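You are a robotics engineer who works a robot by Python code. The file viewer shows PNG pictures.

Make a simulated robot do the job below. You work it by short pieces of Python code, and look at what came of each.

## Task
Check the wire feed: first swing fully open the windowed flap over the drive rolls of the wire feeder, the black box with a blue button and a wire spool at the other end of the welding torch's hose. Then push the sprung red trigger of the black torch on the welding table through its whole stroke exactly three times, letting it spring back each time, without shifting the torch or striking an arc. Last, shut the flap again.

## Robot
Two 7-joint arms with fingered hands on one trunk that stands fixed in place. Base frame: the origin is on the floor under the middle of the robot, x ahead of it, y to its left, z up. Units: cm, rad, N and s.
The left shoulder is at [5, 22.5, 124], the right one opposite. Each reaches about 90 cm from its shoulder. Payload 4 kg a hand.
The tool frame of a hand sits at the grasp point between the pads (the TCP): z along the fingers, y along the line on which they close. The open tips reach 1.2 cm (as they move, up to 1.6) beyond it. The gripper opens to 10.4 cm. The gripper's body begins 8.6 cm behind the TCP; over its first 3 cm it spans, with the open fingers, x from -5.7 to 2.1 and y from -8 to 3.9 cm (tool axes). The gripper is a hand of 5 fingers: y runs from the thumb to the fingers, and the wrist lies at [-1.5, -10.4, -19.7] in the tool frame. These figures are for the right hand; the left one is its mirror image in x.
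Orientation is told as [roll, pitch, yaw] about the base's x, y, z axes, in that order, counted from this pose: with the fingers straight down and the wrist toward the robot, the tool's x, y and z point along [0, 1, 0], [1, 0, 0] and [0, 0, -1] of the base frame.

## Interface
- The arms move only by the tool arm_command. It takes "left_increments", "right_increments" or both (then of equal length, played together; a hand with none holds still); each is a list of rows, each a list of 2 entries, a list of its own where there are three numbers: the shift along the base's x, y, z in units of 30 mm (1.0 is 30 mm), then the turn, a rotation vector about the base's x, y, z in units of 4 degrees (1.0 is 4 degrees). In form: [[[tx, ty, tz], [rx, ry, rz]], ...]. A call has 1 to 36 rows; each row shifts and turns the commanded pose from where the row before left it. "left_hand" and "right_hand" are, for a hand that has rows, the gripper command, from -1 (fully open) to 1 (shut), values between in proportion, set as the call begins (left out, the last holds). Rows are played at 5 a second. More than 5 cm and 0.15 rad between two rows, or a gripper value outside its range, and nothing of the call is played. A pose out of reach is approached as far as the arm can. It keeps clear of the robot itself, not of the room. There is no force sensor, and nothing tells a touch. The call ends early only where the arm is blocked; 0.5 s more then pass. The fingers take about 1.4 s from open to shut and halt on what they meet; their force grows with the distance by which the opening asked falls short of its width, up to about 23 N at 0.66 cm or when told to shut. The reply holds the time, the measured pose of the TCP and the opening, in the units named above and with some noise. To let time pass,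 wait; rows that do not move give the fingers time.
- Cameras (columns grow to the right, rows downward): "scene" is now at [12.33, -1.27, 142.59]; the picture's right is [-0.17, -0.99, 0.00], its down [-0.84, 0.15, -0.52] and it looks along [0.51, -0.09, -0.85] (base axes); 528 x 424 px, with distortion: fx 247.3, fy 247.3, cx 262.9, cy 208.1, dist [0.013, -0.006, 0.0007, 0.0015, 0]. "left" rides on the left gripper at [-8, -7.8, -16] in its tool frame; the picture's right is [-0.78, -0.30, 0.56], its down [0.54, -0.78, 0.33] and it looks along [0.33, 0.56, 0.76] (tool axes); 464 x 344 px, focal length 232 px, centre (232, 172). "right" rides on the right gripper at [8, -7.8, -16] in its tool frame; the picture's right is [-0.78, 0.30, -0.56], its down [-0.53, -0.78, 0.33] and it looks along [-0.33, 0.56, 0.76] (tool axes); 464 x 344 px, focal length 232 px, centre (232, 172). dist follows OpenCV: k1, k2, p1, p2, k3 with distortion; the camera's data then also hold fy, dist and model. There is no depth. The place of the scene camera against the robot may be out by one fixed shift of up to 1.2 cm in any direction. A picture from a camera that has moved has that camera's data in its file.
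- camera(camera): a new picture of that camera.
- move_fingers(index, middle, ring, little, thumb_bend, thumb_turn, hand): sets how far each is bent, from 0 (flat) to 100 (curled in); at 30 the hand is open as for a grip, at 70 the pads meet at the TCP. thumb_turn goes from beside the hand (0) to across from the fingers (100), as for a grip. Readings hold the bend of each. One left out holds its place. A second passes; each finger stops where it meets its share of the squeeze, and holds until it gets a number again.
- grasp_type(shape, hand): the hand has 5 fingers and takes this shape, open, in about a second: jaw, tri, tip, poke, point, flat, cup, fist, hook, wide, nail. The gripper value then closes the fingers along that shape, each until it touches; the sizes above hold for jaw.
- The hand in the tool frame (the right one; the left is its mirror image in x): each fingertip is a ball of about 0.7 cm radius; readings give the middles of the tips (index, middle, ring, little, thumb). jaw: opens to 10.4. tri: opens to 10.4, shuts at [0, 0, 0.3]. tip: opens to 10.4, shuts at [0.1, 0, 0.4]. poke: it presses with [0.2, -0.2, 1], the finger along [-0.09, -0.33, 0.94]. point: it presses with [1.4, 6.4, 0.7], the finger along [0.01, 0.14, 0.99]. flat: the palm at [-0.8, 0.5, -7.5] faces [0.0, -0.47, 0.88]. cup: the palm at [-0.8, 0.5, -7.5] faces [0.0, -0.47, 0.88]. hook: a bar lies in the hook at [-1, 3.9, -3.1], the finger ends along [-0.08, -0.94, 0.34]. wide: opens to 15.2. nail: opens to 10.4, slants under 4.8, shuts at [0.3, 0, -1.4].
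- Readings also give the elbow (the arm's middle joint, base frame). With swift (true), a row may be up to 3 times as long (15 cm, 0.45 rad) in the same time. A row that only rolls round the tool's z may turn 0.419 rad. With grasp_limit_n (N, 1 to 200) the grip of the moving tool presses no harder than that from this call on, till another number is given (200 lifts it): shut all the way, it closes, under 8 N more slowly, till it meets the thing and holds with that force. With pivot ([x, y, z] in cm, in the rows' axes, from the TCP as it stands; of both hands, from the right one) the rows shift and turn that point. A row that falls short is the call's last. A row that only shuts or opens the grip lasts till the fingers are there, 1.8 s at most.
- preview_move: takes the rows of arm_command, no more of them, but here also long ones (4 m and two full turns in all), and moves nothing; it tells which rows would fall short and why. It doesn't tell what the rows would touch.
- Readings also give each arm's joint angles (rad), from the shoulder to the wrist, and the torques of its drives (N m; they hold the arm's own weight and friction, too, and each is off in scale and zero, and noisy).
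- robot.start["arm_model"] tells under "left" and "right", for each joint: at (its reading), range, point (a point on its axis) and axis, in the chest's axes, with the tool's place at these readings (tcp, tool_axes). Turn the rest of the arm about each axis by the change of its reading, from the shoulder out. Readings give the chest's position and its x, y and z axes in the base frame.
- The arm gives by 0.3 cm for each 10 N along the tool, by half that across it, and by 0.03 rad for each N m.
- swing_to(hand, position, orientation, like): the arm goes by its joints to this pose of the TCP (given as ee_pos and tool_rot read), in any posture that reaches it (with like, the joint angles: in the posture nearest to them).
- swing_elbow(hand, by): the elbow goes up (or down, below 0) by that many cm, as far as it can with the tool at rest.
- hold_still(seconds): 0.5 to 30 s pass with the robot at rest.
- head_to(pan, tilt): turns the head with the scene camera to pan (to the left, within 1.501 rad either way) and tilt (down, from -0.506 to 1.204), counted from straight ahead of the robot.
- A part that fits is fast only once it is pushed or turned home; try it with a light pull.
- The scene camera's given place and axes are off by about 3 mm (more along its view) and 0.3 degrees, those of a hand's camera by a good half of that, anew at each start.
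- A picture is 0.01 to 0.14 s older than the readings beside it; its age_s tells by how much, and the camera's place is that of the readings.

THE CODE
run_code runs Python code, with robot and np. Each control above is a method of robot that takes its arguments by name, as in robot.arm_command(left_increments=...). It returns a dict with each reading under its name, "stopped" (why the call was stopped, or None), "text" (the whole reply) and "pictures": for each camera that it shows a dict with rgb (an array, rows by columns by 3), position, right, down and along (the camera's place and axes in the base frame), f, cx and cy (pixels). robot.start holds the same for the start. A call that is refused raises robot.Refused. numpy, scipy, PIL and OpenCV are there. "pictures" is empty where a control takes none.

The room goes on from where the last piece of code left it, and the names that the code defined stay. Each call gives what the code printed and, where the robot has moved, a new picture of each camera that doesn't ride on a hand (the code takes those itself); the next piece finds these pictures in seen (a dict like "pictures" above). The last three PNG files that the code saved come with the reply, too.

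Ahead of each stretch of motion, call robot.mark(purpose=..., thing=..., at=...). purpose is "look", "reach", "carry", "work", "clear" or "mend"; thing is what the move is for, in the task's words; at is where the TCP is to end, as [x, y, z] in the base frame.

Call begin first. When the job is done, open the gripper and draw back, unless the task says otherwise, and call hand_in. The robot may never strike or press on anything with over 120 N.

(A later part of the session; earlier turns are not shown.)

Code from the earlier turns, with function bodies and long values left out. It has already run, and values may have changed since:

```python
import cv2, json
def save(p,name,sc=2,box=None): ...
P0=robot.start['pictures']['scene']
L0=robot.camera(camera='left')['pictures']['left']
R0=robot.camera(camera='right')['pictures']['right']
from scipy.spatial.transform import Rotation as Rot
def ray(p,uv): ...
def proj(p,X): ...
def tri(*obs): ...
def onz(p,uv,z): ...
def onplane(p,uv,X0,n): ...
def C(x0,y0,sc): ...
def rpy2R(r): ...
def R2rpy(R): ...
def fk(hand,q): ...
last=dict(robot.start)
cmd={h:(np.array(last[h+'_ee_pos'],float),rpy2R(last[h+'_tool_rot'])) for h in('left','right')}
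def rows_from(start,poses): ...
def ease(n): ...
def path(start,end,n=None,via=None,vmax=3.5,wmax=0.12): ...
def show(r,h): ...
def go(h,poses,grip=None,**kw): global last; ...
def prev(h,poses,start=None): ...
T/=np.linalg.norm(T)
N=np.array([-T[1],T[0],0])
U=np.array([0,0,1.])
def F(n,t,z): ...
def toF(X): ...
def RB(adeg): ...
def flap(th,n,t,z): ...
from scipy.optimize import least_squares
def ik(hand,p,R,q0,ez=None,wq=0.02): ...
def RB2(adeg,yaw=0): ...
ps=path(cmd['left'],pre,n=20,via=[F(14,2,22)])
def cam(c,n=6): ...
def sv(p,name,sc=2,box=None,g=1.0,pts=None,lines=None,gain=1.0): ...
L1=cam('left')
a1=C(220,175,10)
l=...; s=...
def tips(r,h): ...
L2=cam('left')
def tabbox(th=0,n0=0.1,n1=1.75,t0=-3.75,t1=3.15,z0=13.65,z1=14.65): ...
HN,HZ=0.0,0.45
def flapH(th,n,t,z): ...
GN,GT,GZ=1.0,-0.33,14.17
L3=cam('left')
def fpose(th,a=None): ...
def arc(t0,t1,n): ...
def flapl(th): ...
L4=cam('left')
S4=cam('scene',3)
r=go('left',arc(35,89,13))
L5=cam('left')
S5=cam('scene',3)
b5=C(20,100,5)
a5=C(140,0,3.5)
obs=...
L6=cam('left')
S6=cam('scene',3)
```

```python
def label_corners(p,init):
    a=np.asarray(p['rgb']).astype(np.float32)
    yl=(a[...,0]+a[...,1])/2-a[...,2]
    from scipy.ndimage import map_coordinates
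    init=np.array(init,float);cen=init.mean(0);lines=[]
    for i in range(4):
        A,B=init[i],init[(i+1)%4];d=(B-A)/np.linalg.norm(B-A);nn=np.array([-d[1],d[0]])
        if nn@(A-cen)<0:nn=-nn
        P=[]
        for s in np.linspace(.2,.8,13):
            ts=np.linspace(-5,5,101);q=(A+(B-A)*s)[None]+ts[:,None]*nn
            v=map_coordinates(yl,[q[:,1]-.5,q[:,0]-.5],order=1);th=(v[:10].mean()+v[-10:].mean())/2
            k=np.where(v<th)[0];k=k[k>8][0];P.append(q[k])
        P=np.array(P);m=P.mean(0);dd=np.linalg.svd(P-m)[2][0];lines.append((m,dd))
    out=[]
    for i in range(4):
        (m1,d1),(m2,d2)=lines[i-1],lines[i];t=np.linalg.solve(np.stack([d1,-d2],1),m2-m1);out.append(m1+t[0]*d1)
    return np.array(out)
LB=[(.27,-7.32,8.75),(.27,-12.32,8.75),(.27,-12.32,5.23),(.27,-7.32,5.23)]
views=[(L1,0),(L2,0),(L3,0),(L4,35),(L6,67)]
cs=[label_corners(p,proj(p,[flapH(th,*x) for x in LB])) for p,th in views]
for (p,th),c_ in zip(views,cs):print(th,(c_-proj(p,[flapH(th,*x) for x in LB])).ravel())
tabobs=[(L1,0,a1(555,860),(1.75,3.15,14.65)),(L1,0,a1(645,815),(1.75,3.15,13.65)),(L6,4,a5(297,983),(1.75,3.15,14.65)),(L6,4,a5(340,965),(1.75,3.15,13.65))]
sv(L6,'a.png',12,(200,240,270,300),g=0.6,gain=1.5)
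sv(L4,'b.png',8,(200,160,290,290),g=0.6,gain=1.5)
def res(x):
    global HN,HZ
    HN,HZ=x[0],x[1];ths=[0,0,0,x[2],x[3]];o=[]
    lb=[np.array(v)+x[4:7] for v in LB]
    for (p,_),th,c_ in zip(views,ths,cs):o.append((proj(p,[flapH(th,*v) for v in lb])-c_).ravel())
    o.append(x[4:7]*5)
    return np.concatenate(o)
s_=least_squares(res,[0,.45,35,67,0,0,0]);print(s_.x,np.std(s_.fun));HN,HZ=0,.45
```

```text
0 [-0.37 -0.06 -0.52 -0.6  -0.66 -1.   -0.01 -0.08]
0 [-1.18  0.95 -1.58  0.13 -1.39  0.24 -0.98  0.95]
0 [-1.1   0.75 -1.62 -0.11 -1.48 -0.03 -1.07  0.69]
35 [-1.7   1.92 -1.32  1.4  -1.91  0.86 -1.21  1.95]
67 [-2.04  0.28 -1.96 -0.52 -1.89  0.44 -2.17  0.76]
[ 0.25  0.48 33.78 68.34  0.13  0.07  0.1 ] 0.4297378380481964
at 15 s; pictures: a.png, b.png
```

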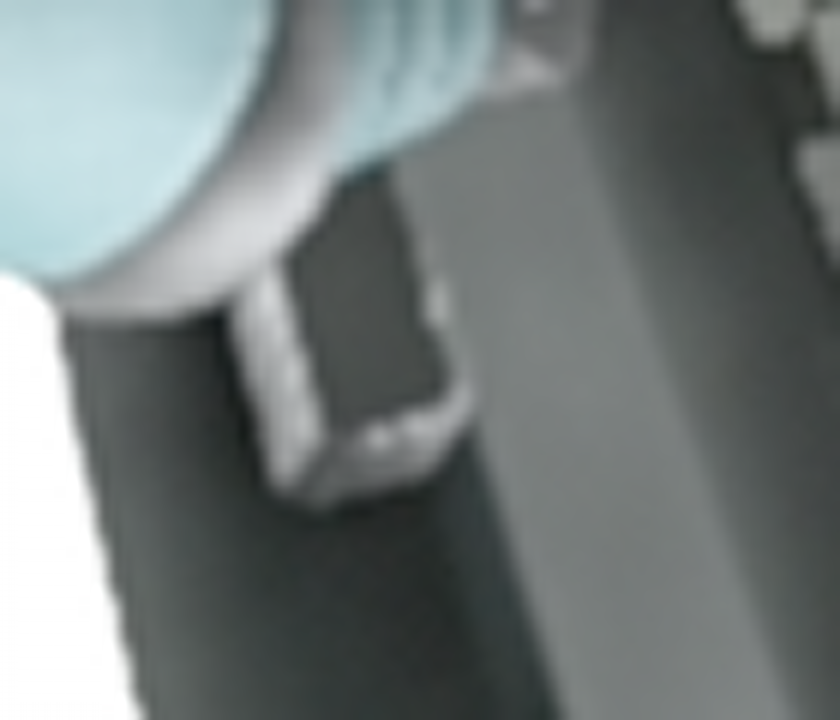

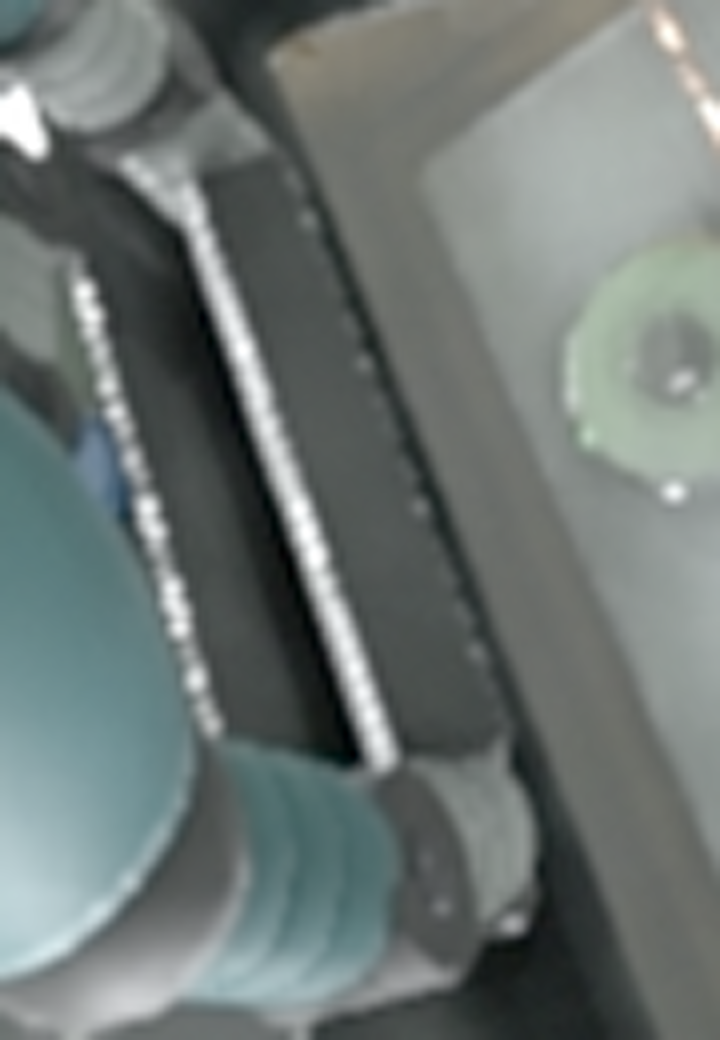

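```python
HN,HZ=0.25,0.48
for nm,u,v in[('sq plate FL',s(305,597),l(582,533)),('bolt FL',s(348,556),l(610,492)),('bolt FR',s(556,609),l(893,508))]:
    X,e=tri((P0,u),(L0,v));print(nm,X,toF(X),e)
GN,GT,GZ=1.08,-0.22,14.27
TB=dict(n0=0.23,n1=1.88,t0=-3.68,t1=3.22,z0=13.75,z1=14.75)
print(proj(L6,[flapH(68.3,1.88,3.22,14.75),flapH(68.3,1.88,3.22,13.75)]), C(200,240,12)(325,435),C(200,240,12)(470,395))
g=fpose(68.3,-36)
mid=(g[0]-2.5*g[1][:,2],g[1])
ps=path(cmd['left'],mid,n=5)+[g]+[fpose(th,-36-0.6*(th-68.3)) for th in range(72,106,4)]
prev('left',ps)
print([toF(p+R@np.array([-8,-7.8,-16])) for p,R in ps[4::2]])
print(toF(cmd['left'][0]),toF(mid[0]),toF(g[0]))
```

```text
Traceback (most recent call last):
  File "code16", line 3, in <module>
    for nm,u,v in[('sq plate FL',s(305,597),l(582,533)),('bolt FL',s(348,556),l(610,492)),('bolt FR',s(556,609),l(893,508))]:
                                 ~^^^^^^^^^
TypeError: 'tuple' object is not callable
at 15 s; pictures: none, as the robot has not moved
```

```python
sS=C(0,0,2.5);lS=C(0,0,2)
for nm,u,v in[('sq plate FL',sS(305,597),lS(582,533)),('bolt FL',sS(348,556),lS(610,492)),('bolt FR',sS(556,609),lS(893,508))]:
    X,e=tri((P0,u),(L0,v));print(nm,X,toF(X),e)
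GN,GT,GZ=1.08,-0.22,14.27
TB=dict(n0=0.23,n1=1.88,t0=-3.68,t1=3.22,z0=13.75,z1=14.75)
print(proj(L6,[flapH(68.3,1.88,3.22,14.75),flapH(68.3,1.88,3.22,13.75)]), C(200,240,12)(325,435),C(200,240,12)(470,395))
g=fpose(68.3,-36)
mid=(g[0]-2.5*g[1][:,2],g[1])
ps=path(cmd['left'],mid,n=5)+[g]+[fpose(th,-36-0.6*(th-68.3)) for th in range(72,106,4)]
prev('left',ps)
print([toF(p+R@np.array([-8,-7.8,-16])) for p,R in ps[4::2]])
print(toF(cmd['left'][0]),toF(mid[0]),toF(g[0]))
```

```text
sq plate FL [57.41 42.07 61.26] [ 13.2   19.1  -26.24] [0.24 0.24]
bolt FL [60.22 34.27 66.11] [  7.38  13.19 -21.39] [0.31 0.31]
bolt FR [47.51  6.59 65.3 ] [  7.33 -17.26 -22.2 ] [0.07 0.07]
[[224.09 280.37]
 [234.96 277.15]] (227.08333333333334, 276.25) (239.16666666666666, 272.9166666666667)
left hand would fall short: row 14, 15 (row 14: joint 6 at its end (1 is at the shoulder); short by 0.6 cm and 0.035 rad; no clear posture reaches the last pose from here; it does with the tool turned by [0.227, 0.471, 0.0] rad about the base axes)
left fingertips at the last pose, as now bent (base frame): [[48.8, 23.7, 83.9], [46.1, 26.4, 80.1], [44.6, 27.4, 80.3], [43.5, 28.2, 80.3], [49.5, 25.6, 83.8]]
[array([ 23.94,   7.58, -12.76]), array([ 21.54,   7.58, -12.47]), array([ 20.49,   7.58, -14.97]), array([ 19.13,   7.58, -17.38]), array([ 17.46,   7.58, -19.66]), array([ 15.51,   7.58, -21.77])]
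[14.08 -0.33 -0.46] [15.7  -0.22  3.11] [13.68 -0.22  4.58]
at 15 s; pictures: scene
```

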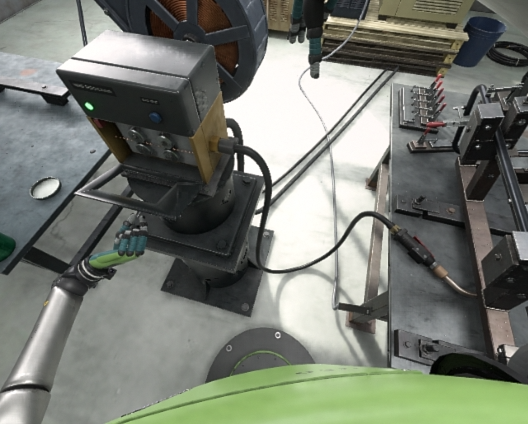

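```python
robot.mark(purpose='mend',thing='tab of the windowed flap',at=[float(v) for v in fpose(69,-36)[0]])
g=fpose(69,-36)
mid=(g[0]-2.2*g[1][:,2],g[1])
r=go('left',path(cmd['left'],mid,n=7,via=[F(15.8,-.25,0)]),grip=-0.62)
print([toF(x) for x in tips(r,'left')[[0,4]]])
L7=cam('left')
c7=label_corners(L7,proj(L7,[flapH(68.3,*(np.array(x)+[.13,.07,.1])) for x in LB]))
print(c7-proj(L7,[flapH(68.3,*(np.array(x)+[.13,.07,.1])) for x in LB]))
sv(L7,'a.png',6,(170,130,330,320),g=0.6,gain=1.5,pts=tips(r,'left')[[0,4]],lines=tabbox(68.3,**TB))
sv(L7,'b.png',6,(170,130,330,320),g=0.6,gain=1.5)
```

```text
t 16.7 stopped None
  ee_pos [47.17, 25.48, 90.62]
  tool_rot [2.201, 0.003, -2.004]
  finger_gap 8.69
  bend [37.0, 93.0, 95.0, 96.0, 37.0, 98.0]
  fingertips [[0.0, 4.92, 0.4], [0.92, -0.41, -4.74], [2.45, -0.71, -5.53], [3.59, -0.88, -6.24], [0.02, -5.01, 0.33]]
  joint angles [-0.037, 0.454, -0.031, 1.267, -0.543, 1.491, -0.827]
  joint torques [4.63, 5.91, 4.18, 7.62, 1.07, 0.51, 0.33]
  elbow [6.12, 38.03, 92.48]
  err [-0.05 -0.01 -0.01] [ 0.11 -0.17 -0.06]
[array([15.23, -5.18,  3.34]), array([15.29,  4.75,  3.35])]
[[-0.67  3.18]
 [-0.85  2.37]
 [-0.86  2.77]
 [-1.69  2.98]]
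at 17 s; pictures: scene, a.png, b.png
```

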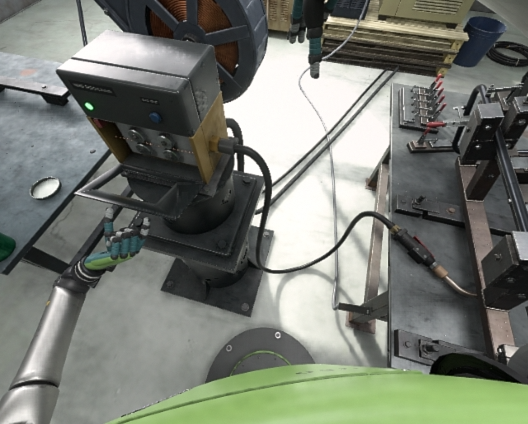

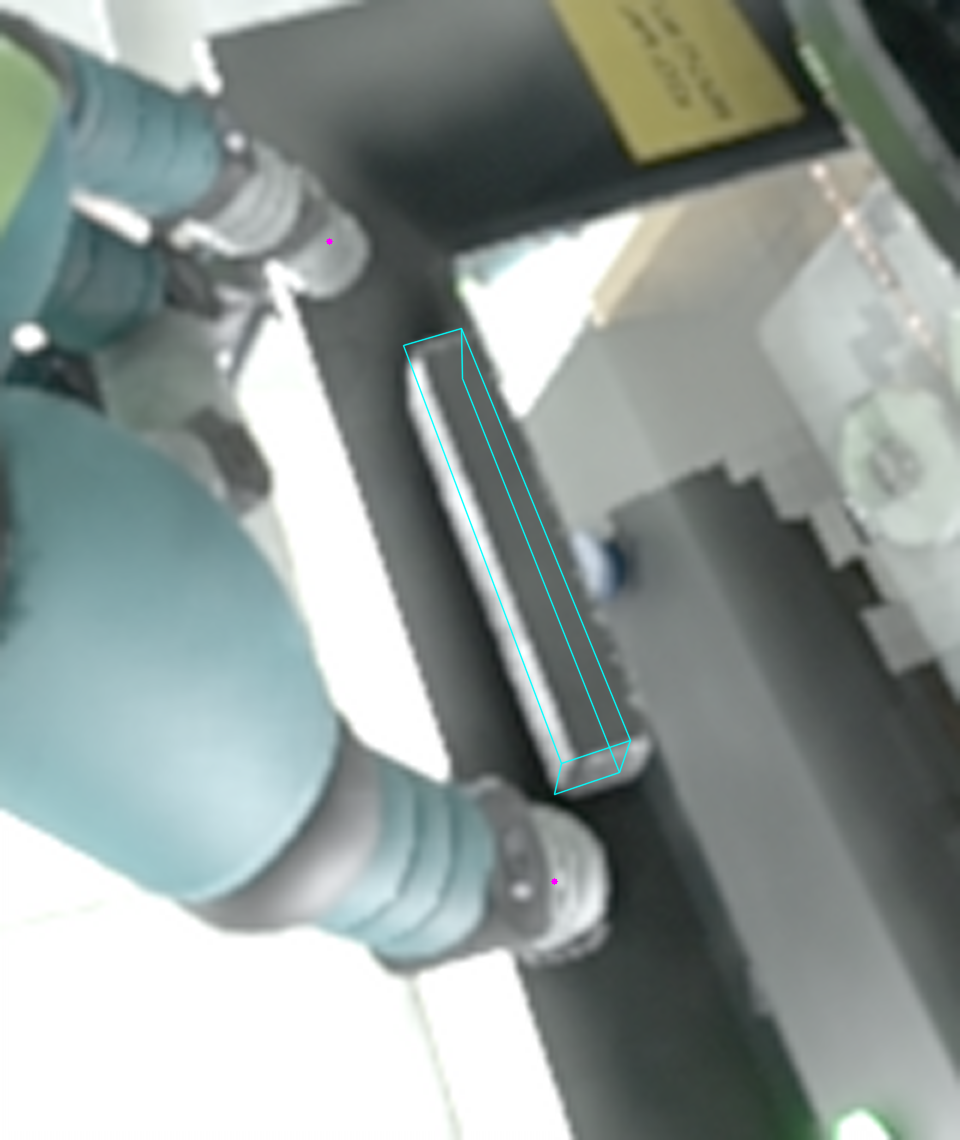

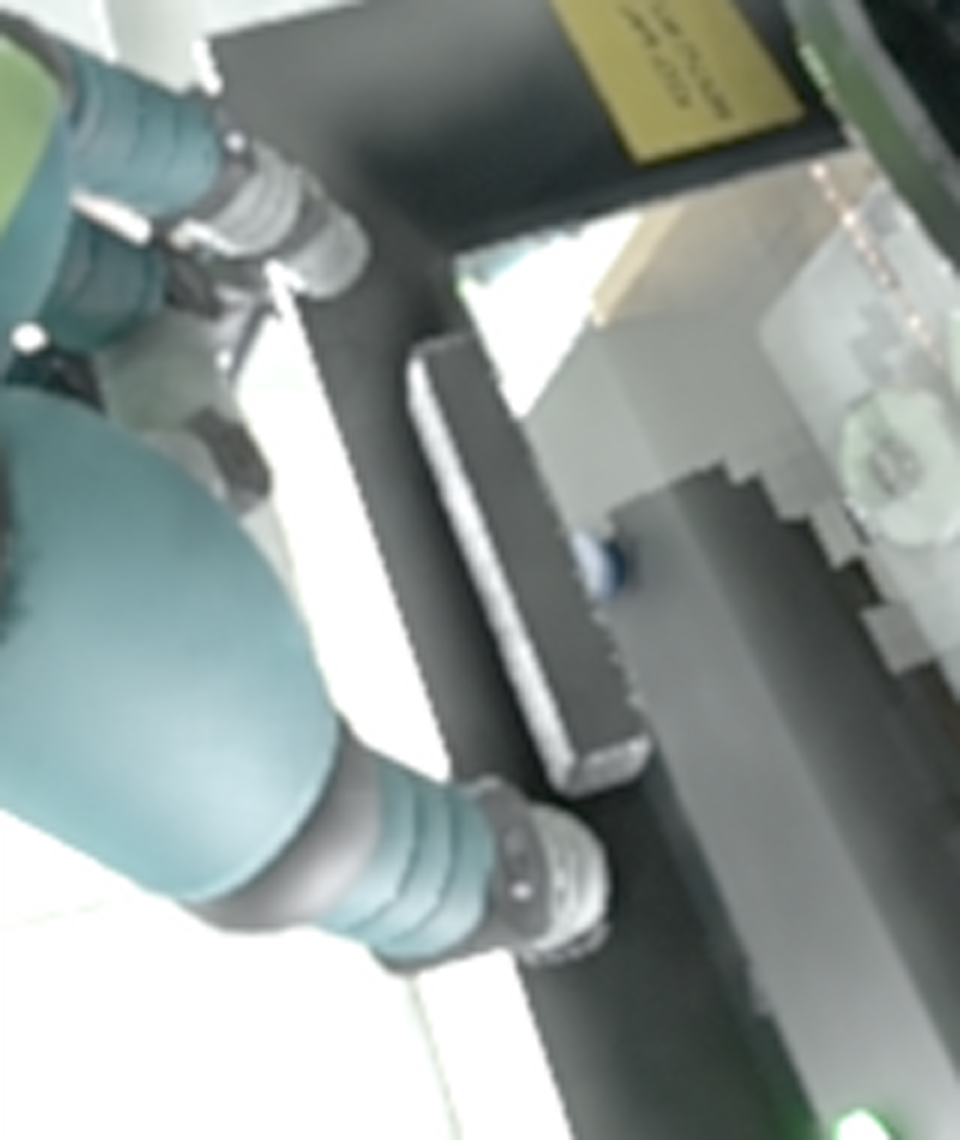

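```python
GN,GT,GZ=1.08,-0.25,14.12
g=fpose(68,-36)
r=go('left',path(cmd['left'],g,n=4))
r=go('left',[cmd['left']],grip=1,grasp_limit_n=200)
print([toF(x) for x in tips(r,'left')[[0,4]]])
L8=cam('left');S8=cam('scene',6)
def lab(p,th):
    m=proj(p,[flapH(th,*(np.array(x)+[.13,.07,.1])) for x in LB]);c_=label_corners(p,m);return c_,c_-m
print(lab(L8,68.3)[1])
sv(L8,'a.png',6,(170,130,330,320),g=0.6,gain=1.5)
sv(S8,'b.png',5,(20,100,240,270),g=0.7,gain=1.2)
```

```text
t 17.9 stopped None
  ee_pos [48.92, 24.68, 92.18]
  tool_rot [2.198, 0.0, -2.002]
  finger_gap 8.7
  bend [37.0, 93.0, 95.0, 96.0, 37.0, 98.0]
  fingertips [[0.0, 4.92, 0.4], [0.92, -0.41, -4.74], [2.45, -0.71, -5.53], [3.59, -0.88, -6.24], [0.02, -5.01, 0.33]]
  joint angles [0.0, 0.45, -0.044, 1.288, -0.55, 1.445, -0.798]
  joint torques [4.53, 7.23, 4.18, 8.66, 1.41, 0.36, 0.33]
  elbow [6.83, 37.59, 92.15]
  err [-0.1   0.05  0.08] [0.03 0.06 0.05]
t 18.8 stopped None
  ee_pos [48.92, 24.72, 92.19]
  tool_rot [2.196, 0.001, -2.006]
  finger_gap 7.45
  bend [41.0, 93.0, 95.0, 96.0, 42.0, 99.0]
  fingertips [[-0.04, 4.28, 0.46], [0.92, -0.41, -4.74], [2.45, -0.71, -5.53], [3.59, -0.88, -6.24], [-0.06, -4.34, 0.24]]
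  joint angles [0.0, 0.45, -0.044, 1.286, -0.55, 1.445, -0.798]
  joint torques [4.95, 6.8, 3.86, 8.67, 1.37, 0.5, 0.29]
  elbow [7.32, 37.6, 92.36]
  err [-0.1   0.09  0.09] [ 0.13  0.14 -0.18]
[array([13.26, -4.5 ,  4.92]), array([13.4 ,  4.13,  4.79])]
[[ 0.06  1.62]
 [ 0.33  1.36]
 [-0.44  1.57]
 [ 0.24  1.78]]
at 19 s; pictures: scene, a.png, b.png
```

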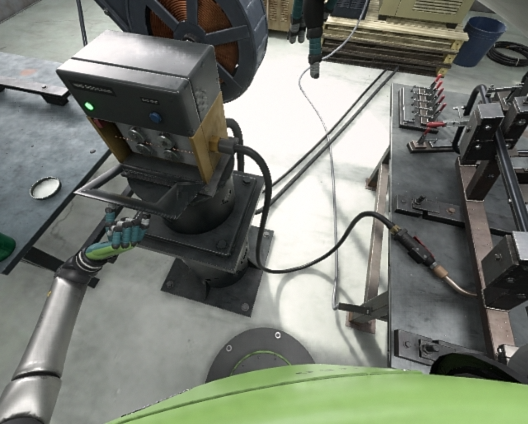

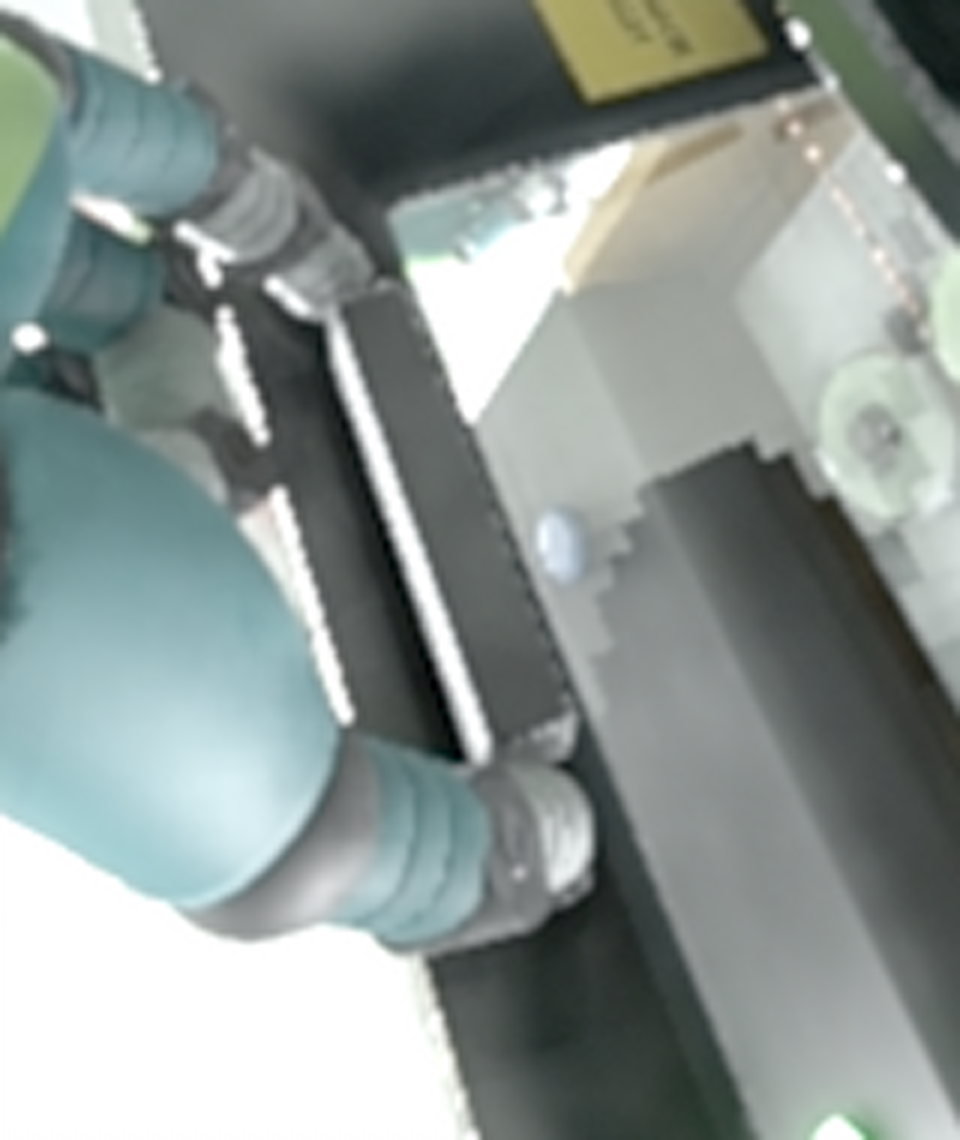

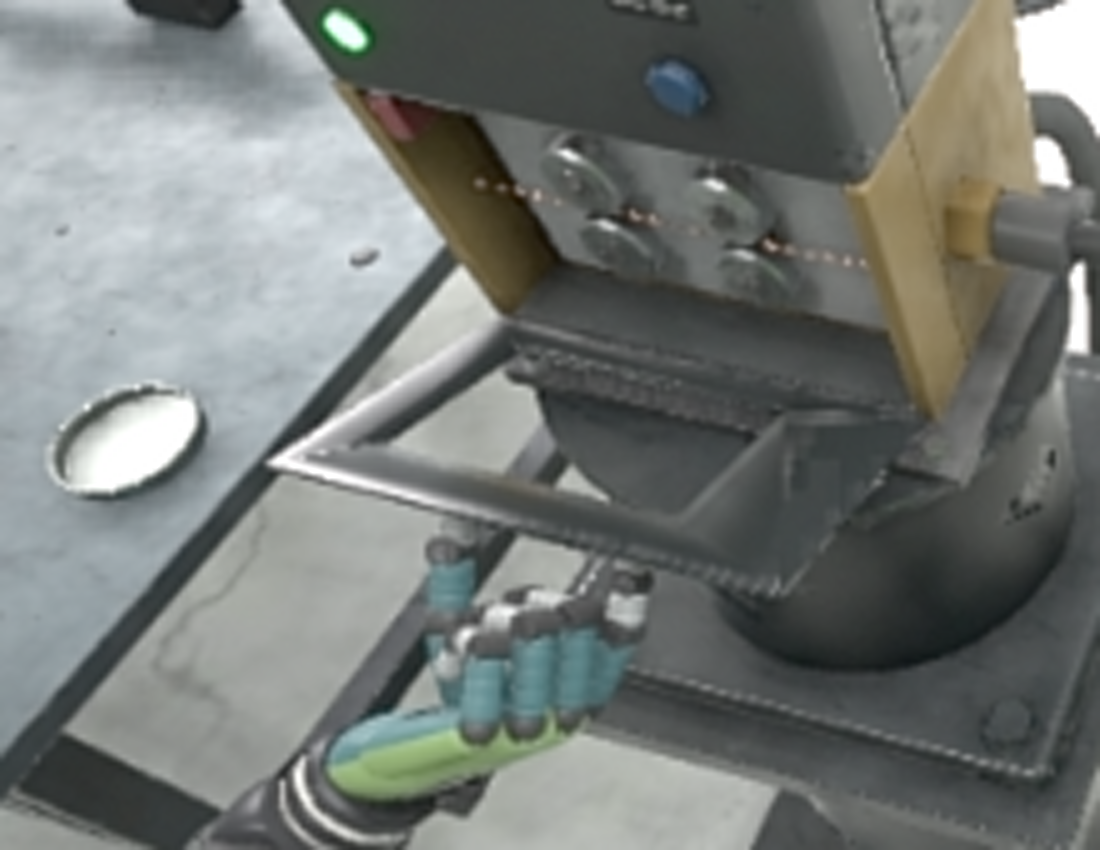

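```python
rr=robot.camera(camera='left');print({k:v for k,v in rr.items() if k.startswith('left')or k=='clock'})
robot.mark(purpose='work',thing='windowed flap',at=[float(v) for v in fpose(72,-39)[0]])
r=go('left',[fpose(68+d,-36-0.7*d) for d in(0.7,1.7,2.8,3.5)])
print([toF(x) for x in tips(r,'left')[[0,4]]])
L9=cam('left');S9=cam('scene',6)
print(lab(L9,68.3)[1],lab(L9,71.5)[1])
sv(L9,'a.png',6,(170,130,330,320),g=0.6,gain=1.5)
sv(S9,'b.png',5,(20,100,240,270),g=0.7,gain=1.2)
```

```text
{}
t 20.1 stopped None
  ee_pos [49.03, 24.71, 91.51]
  tool_rot [2.242, -0.001, -2.005]
  finger_gap 6.39
  bend [46.0, 96.0, 98.0, 99.0, 45.0, 100.0]
  fingertips [[-0.04, 3.77, 0.38], [0.96, -0.41, -5.2], [2.51, -0.65, -6.0], [3.55, -0.83, -6.55], [0.14, -4.17, 0.3]]
  joint angles [0.026, 0.428, -0.047, 1.225, -0.543, 1.504, -0.843]
  joint torques [2.89, 6.1, 1.72, 5.62, -0.09, 0.39, 0.61]
  elbow [7.79, 36.93, 92.24]
  err [ 0.22 -0.02  0.23] [-0.06  0.02 -0.12]
[array([13.23, -3.95,  4.22]), array([13.38,  3.99,  4.3 ])]
[[ 0.52  0.95]
 [ 0.75  0.56]
 [ 0.33  1.02]
 [-0.08  1.45]] [[ 0.25  3.74]
 [ 0.43  3.17]
 [-0.03  2.76]
 [-0.62  2.84]]
at 20 s; pictures: scene, a.png, b.png
```

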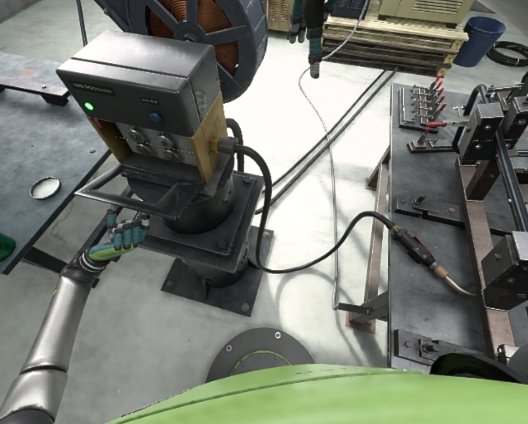

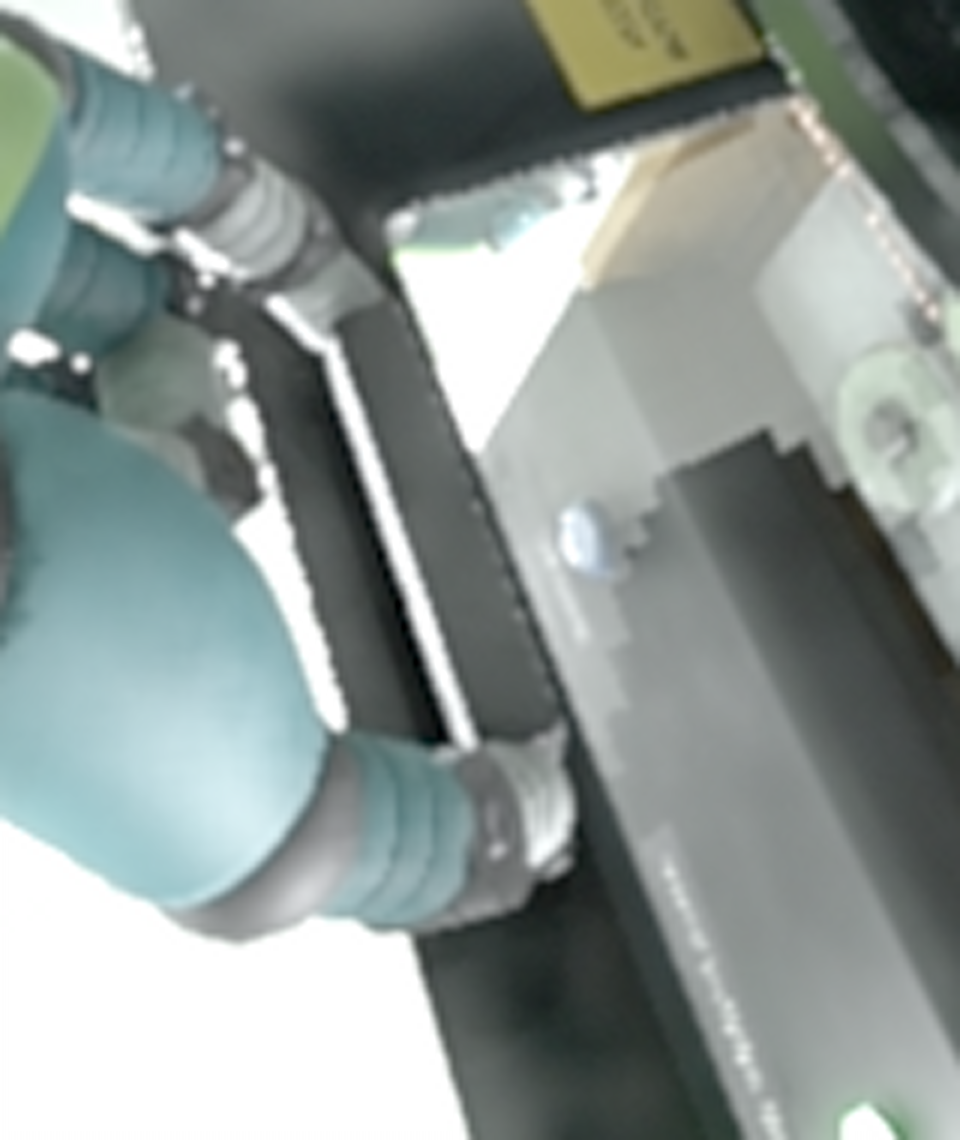

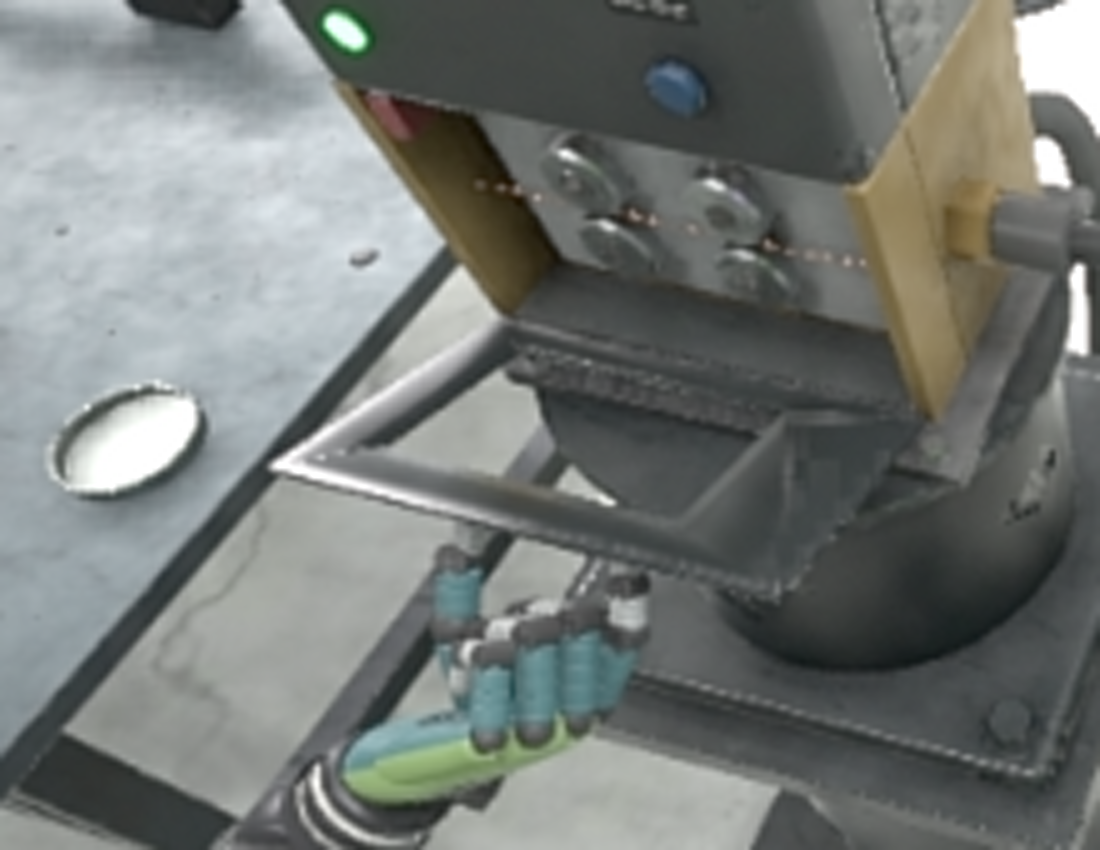

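```python
from scipy.ndimage import map_coordinates
def edgepos(p):
    a=np.asarray(p['rgb']).astype(float).mean(2);out=[]
    # outer edge of the flap near its left corner, against the bright floor
    for u in range(82,104,3):
        col=a[190:208,u];gr=np.diff(col);k=np.argmax(gr[3:])+3;w=np.clip(gr[k-1:k+2],0,None);out.append(190+(w@np.arange(k-1,k+2))/w.sum())
    return np.array(out)
for nm,p in[('S5',S5),('S6',S6),('S8',S8),('S9',S9)]:
    A=np.asarray(S6['rgb']).astype(np.float32).mean(2)[178:202,72:108];B=np.asarray(p['rgb']).astype(np.float32).mean(2)[178:202,72:108]
    w=np.eye(2,3,dtype=np.float32);cc,w=cv2.findTransformECC(A,B,w,cv2.MOTION_TRANSLATION,(3,100,1e-6),None,1);print(nm,w[:,2],cc)
print('px per deg',proj(S6,flapH(69,.1,12.9,15.8))-proj(S6,flapH(68,.1,12.9,15.8)))
def jac(hand,q):
    p,R,_=fk(hand,q);J=[]
    for i in range(7):
        q2=np.array(q,float);q2[i]+=1e-4;p2,R2,_=fk(hand,q2);J.append(np.r_[(p2-p)/1e-2,Rot.from_matrix(R2@R.T).as_rotvec()/1e-4])
    return np.array(J)
J=jac('left',r['left_joint angles']);dt=np.array(r['left_joint torques'])-np.array([4.75,7.0,4.0,8.66,1.39,.43,.31])
f=np.linalg.lstsq(J[:,:3],dt,rcond=None)[0];print('force by hand',f,[f@N,f@T,f@U],dt-J[:,:3]@f)
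```

```text
S5 [-0. -0.] 0.9999402802174694
S6 [ 0. -0.] 0.9999999694607307
S8 [ 0.09 -0.62] 0.9739759044737687
S9 [-0.03  0.03] 0.9956210080374333
px per deg [[0.4  0.93]]
force by hand [ 2.26 -2.56 -7.09] [np.float64(-3.1196174805477854), np.float64(-1.3752507161730325), np.float64(-7.088298625110941)] [ 0.52  0.12 -0.25 -0.69 -0.04  0.89  0.  ]
at 20 s; pictures: none, as the robot has not moved
```

```python
for z in(70,75,80,85):print(onz(P0,(420,250),z))
robot.mark(purpose='look',thing='black torch on the welding table',at=[float(v) for v in cmd['right'][0]])
r=robot.head_to(pan=-1.1,tilt=0.95);show(r,'left')
S10=cam('scene',8);print({k:v for k,v in S10.items() if k!='rgb'})
sv(S10,'a.png',2.5,g=0.8)
u=proj(S10,onz(P0,(425,255),78))[0].astype(int)
sv(S10,'b.png',8,(u[0]-70,u[1]-60,u[0]+70,u[1]+60),g=0.7,gain=1.2);print(u)
sv(R0,'c.png',6,(150,230,400,344),g=0.7,gain=1.2)
```

```text
[ 32.82 -54.06  70.  ]
[ 31.4  -50.43  75.  ]
[ 29.99 -46.79  80.  ]
[ 28.58 -43.15  85.  ]
t 21.7 stopped None
  ee_pos [49.03, 24.72, 91.5]
  tool_rot [2.242, -0.001, -2.005]
  finger_gap 6.28
  bend [46.0, 100.0, 100.0, 100.0, 46.0, 100.0]
  fingertips [[-0.04, 3.77, 0.38], [0.86, -0.3, -5.87], [2.44, -0.43, -6.63], [3.65, -0.56, -7.1], [0.09, -4.01, 0.28]]
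  joint angles [0.026, 0.428, -0.047, 1.225, -0.543, 1.504, -0.843]
  joint torques [2.85, 6.0, 1.49, 5.97, -0.03, 0.42, 0.56]
  elbow [7.79, 36.93, 92.24]
  err [ 0.22 -0.01  0.22] [-0.06  0.02 -0.12]
{'position': array([  8.62,  -7.1 , 143.16]), 'right': array([-0.89, -0.45, -0.  ]), 'down': array([-0.37,  0.72, -0.58]), 'along': array([ 0.26, -0.52, -0.81]), 'f': 247.3, 'cx': 262.9, 'cy': 208.1, 'fy': 247.3, 'dist': array([ 0.01, -0.01,  0.  ,  0.  ,  0.  ]), 'model': 'radial', 'age_s': 0.138}
[266 208]
at 22 s; pictures: scene, a.png, b.png, c.png
```

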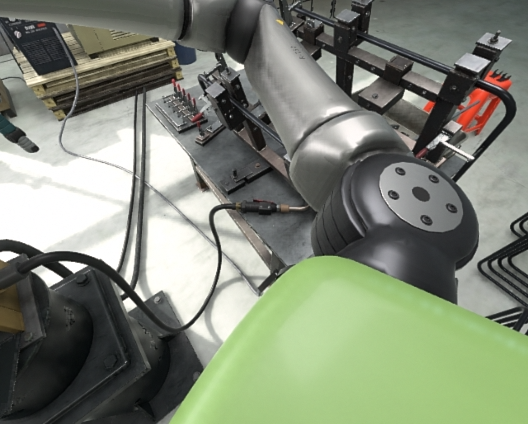

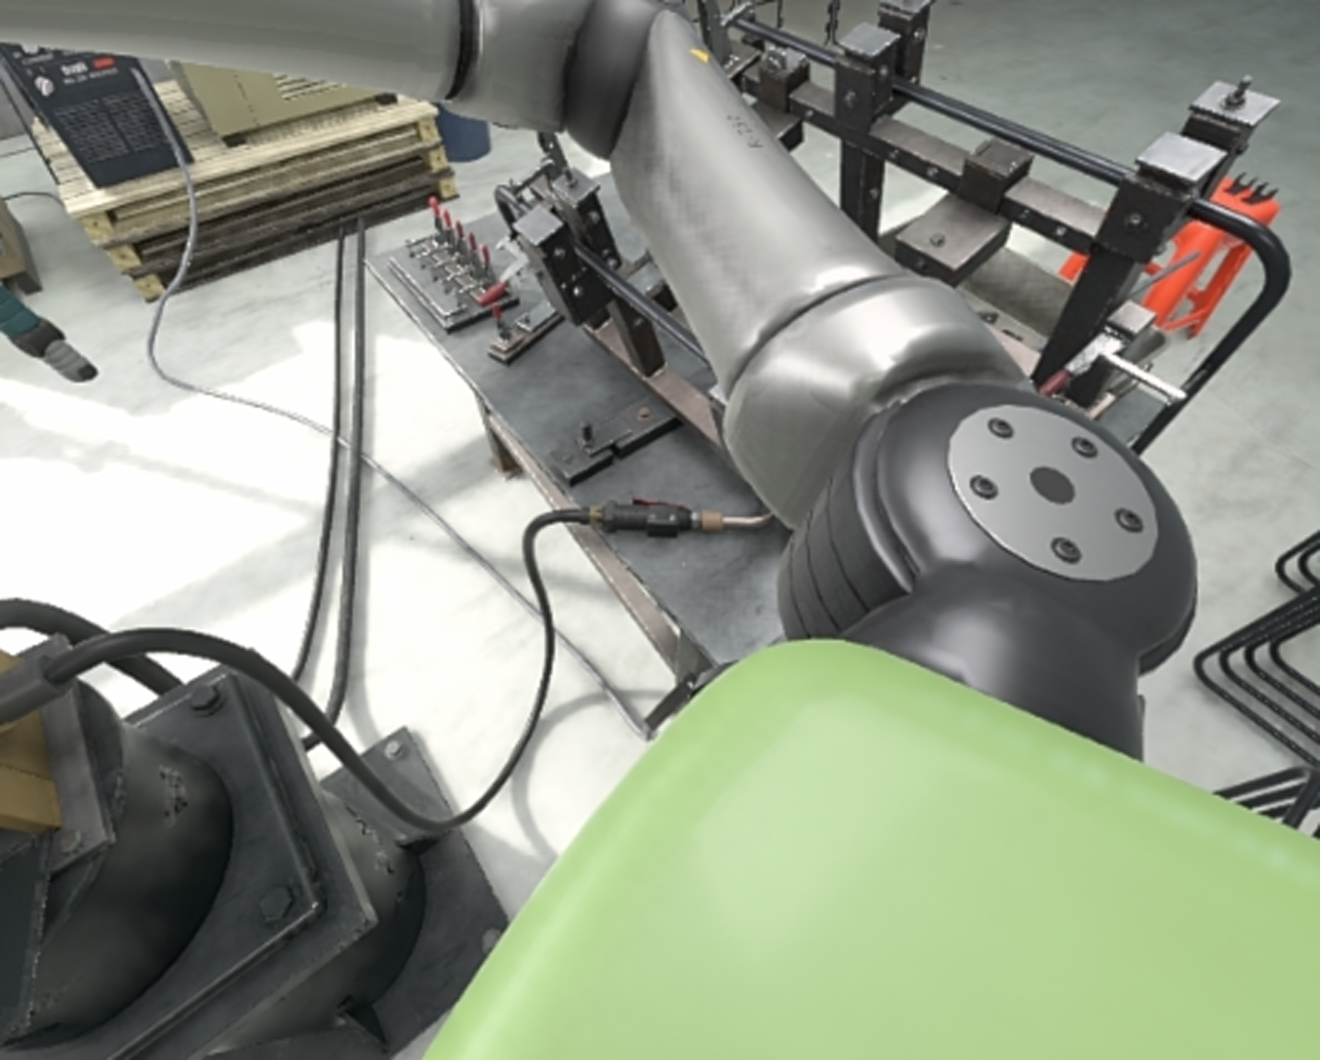

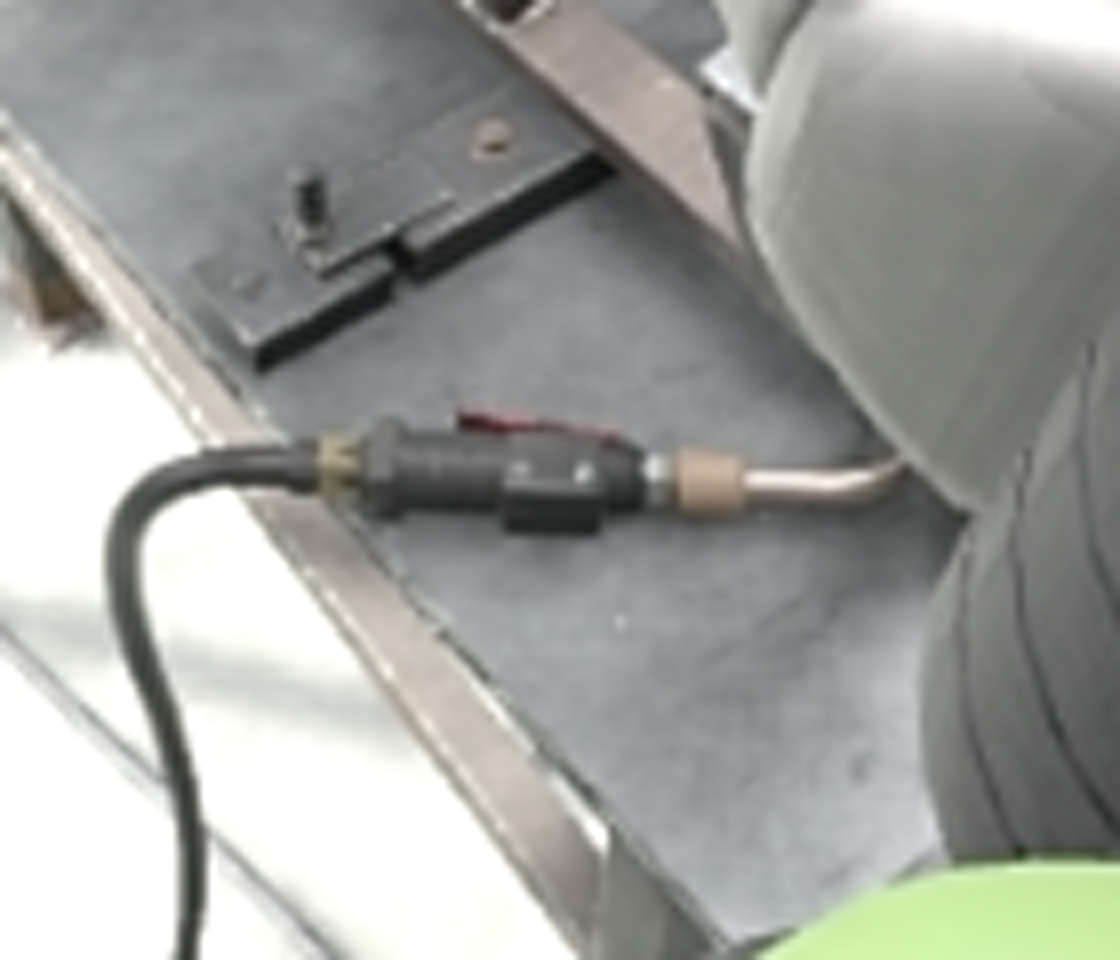

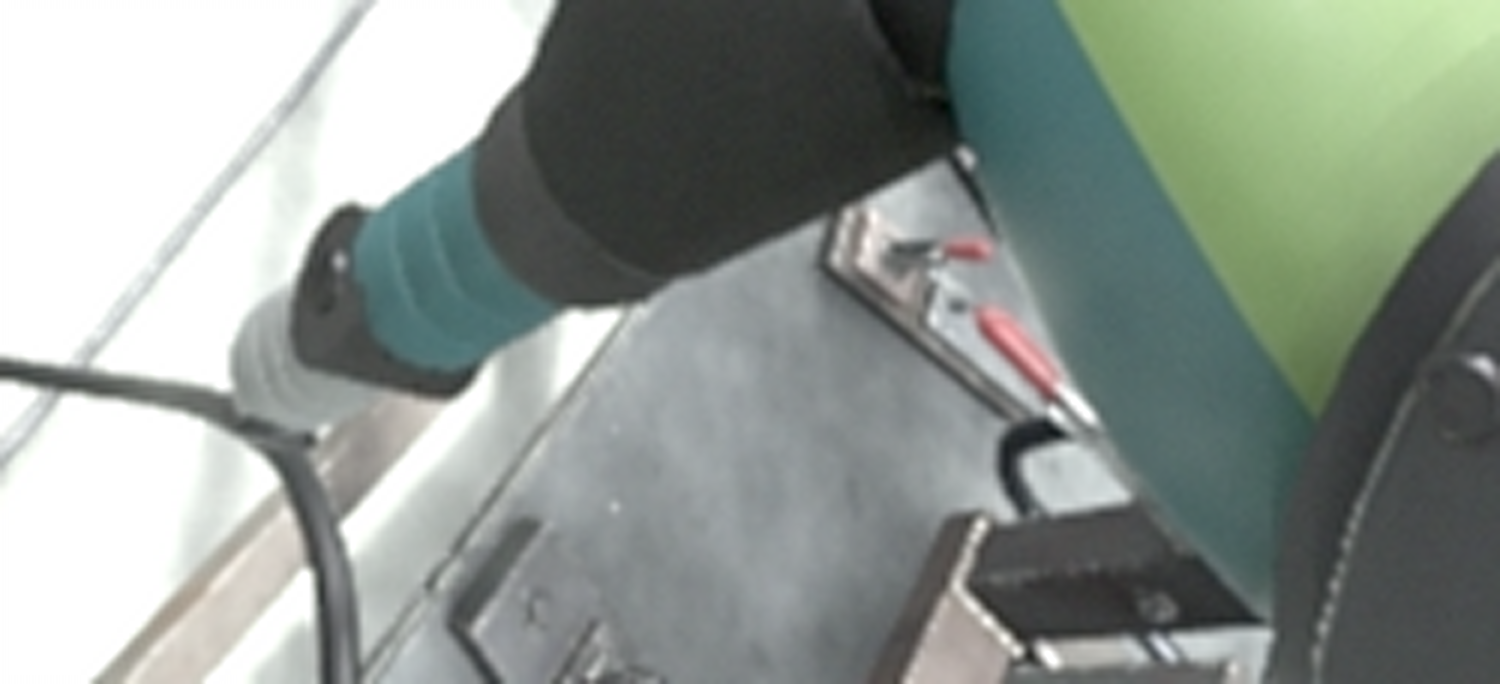

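```python
pb=C(370,200,8);sb=C(196,148,8);rc=C(150,230,6)
for nm,u,v in[('brass',(200,240),(338,462)),('scr1',(378,390),(520,467)),('scr2',(442,452),(584,470)),('trig end',(360,295),(462,415)),('sleeve',(563,575),(710,482)),('speck',(330,598),(620,622)),('cu bolt',(650,82),(490,138)),('plate c',(218,72),(255,348)),('flat bolt',(270,15),(243,280))]:
    print(nm,*tri((P0,pb(*u)),(S10,sb(*v))))
print('flat bolt R0',*tri((P0,pb(270,15)),(R0,rc(535,605))),*tri((S10,sb(243,280)),(R0,rc(535,605))))
print('clamp base',*tri((P0,sS(1020,358)),(R0,rc(838,258))),*tri((S10,sS(488,349)),(R0,rc(838,258))))
for nm,u,v in[('far cap',(1225,272),(538,227)),('table corner',(980,210),(363,262)),('post foot',(1170,498),(645,378)),('red handle',(1088,313),(492,294))]:
    print(nm,*tri((P0,sS(*u)),(S10,sS(*v))))
sv(P0,'a.png',5,(360,60,528,400),g=0.7,gain=1.2)
```

```text
brass [ 42.33 -52.27  66.53] [0.46 0.46]
scr1 [ 34.51 -56.    66.76] [0.27 0.27]
scr2 [ 31.52 -56.84  67.3 ] [0.31 0.31]
trig end [ 39.29 -58.88  64.66] [0.27 0.27]
sleeve [ 26.55 -60.65  64.86] [0.23 0.23]
speck [ 28.08 -54.08  60.33] [0.22 0.22]
cu bolt [ 45.43 -73.6   68.15] [0.25 0.25]
plate c [ 50.61 -57.65  65.04] [0.24 0.24]
flat bolt [ 50.73 -57.85  69.8 ] [0.37 0.37]
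flat bolt R0 [ 53.8  -62.52  63.26] [0.02 0.02] [ 53.69 -61.21  65.21] [0.13 0.13]
clamp base [ 76.26 -71.87  70.5 ] [0.19 0.19] [ 76.35 -72.45  70.84] [0.46 0.46]
far cap [ 55.99 -66.73 101.87] [0.11 0.11]
table corner [121.66 -87.93  66.41] [0.42 0.42]
post foot [ 44.89 -73.59  76.04] [0.31 0.31]
red handle [ 68.82 -69.35  86.32] [0.35 0.35]
at 22 s; pictures: a.png
```

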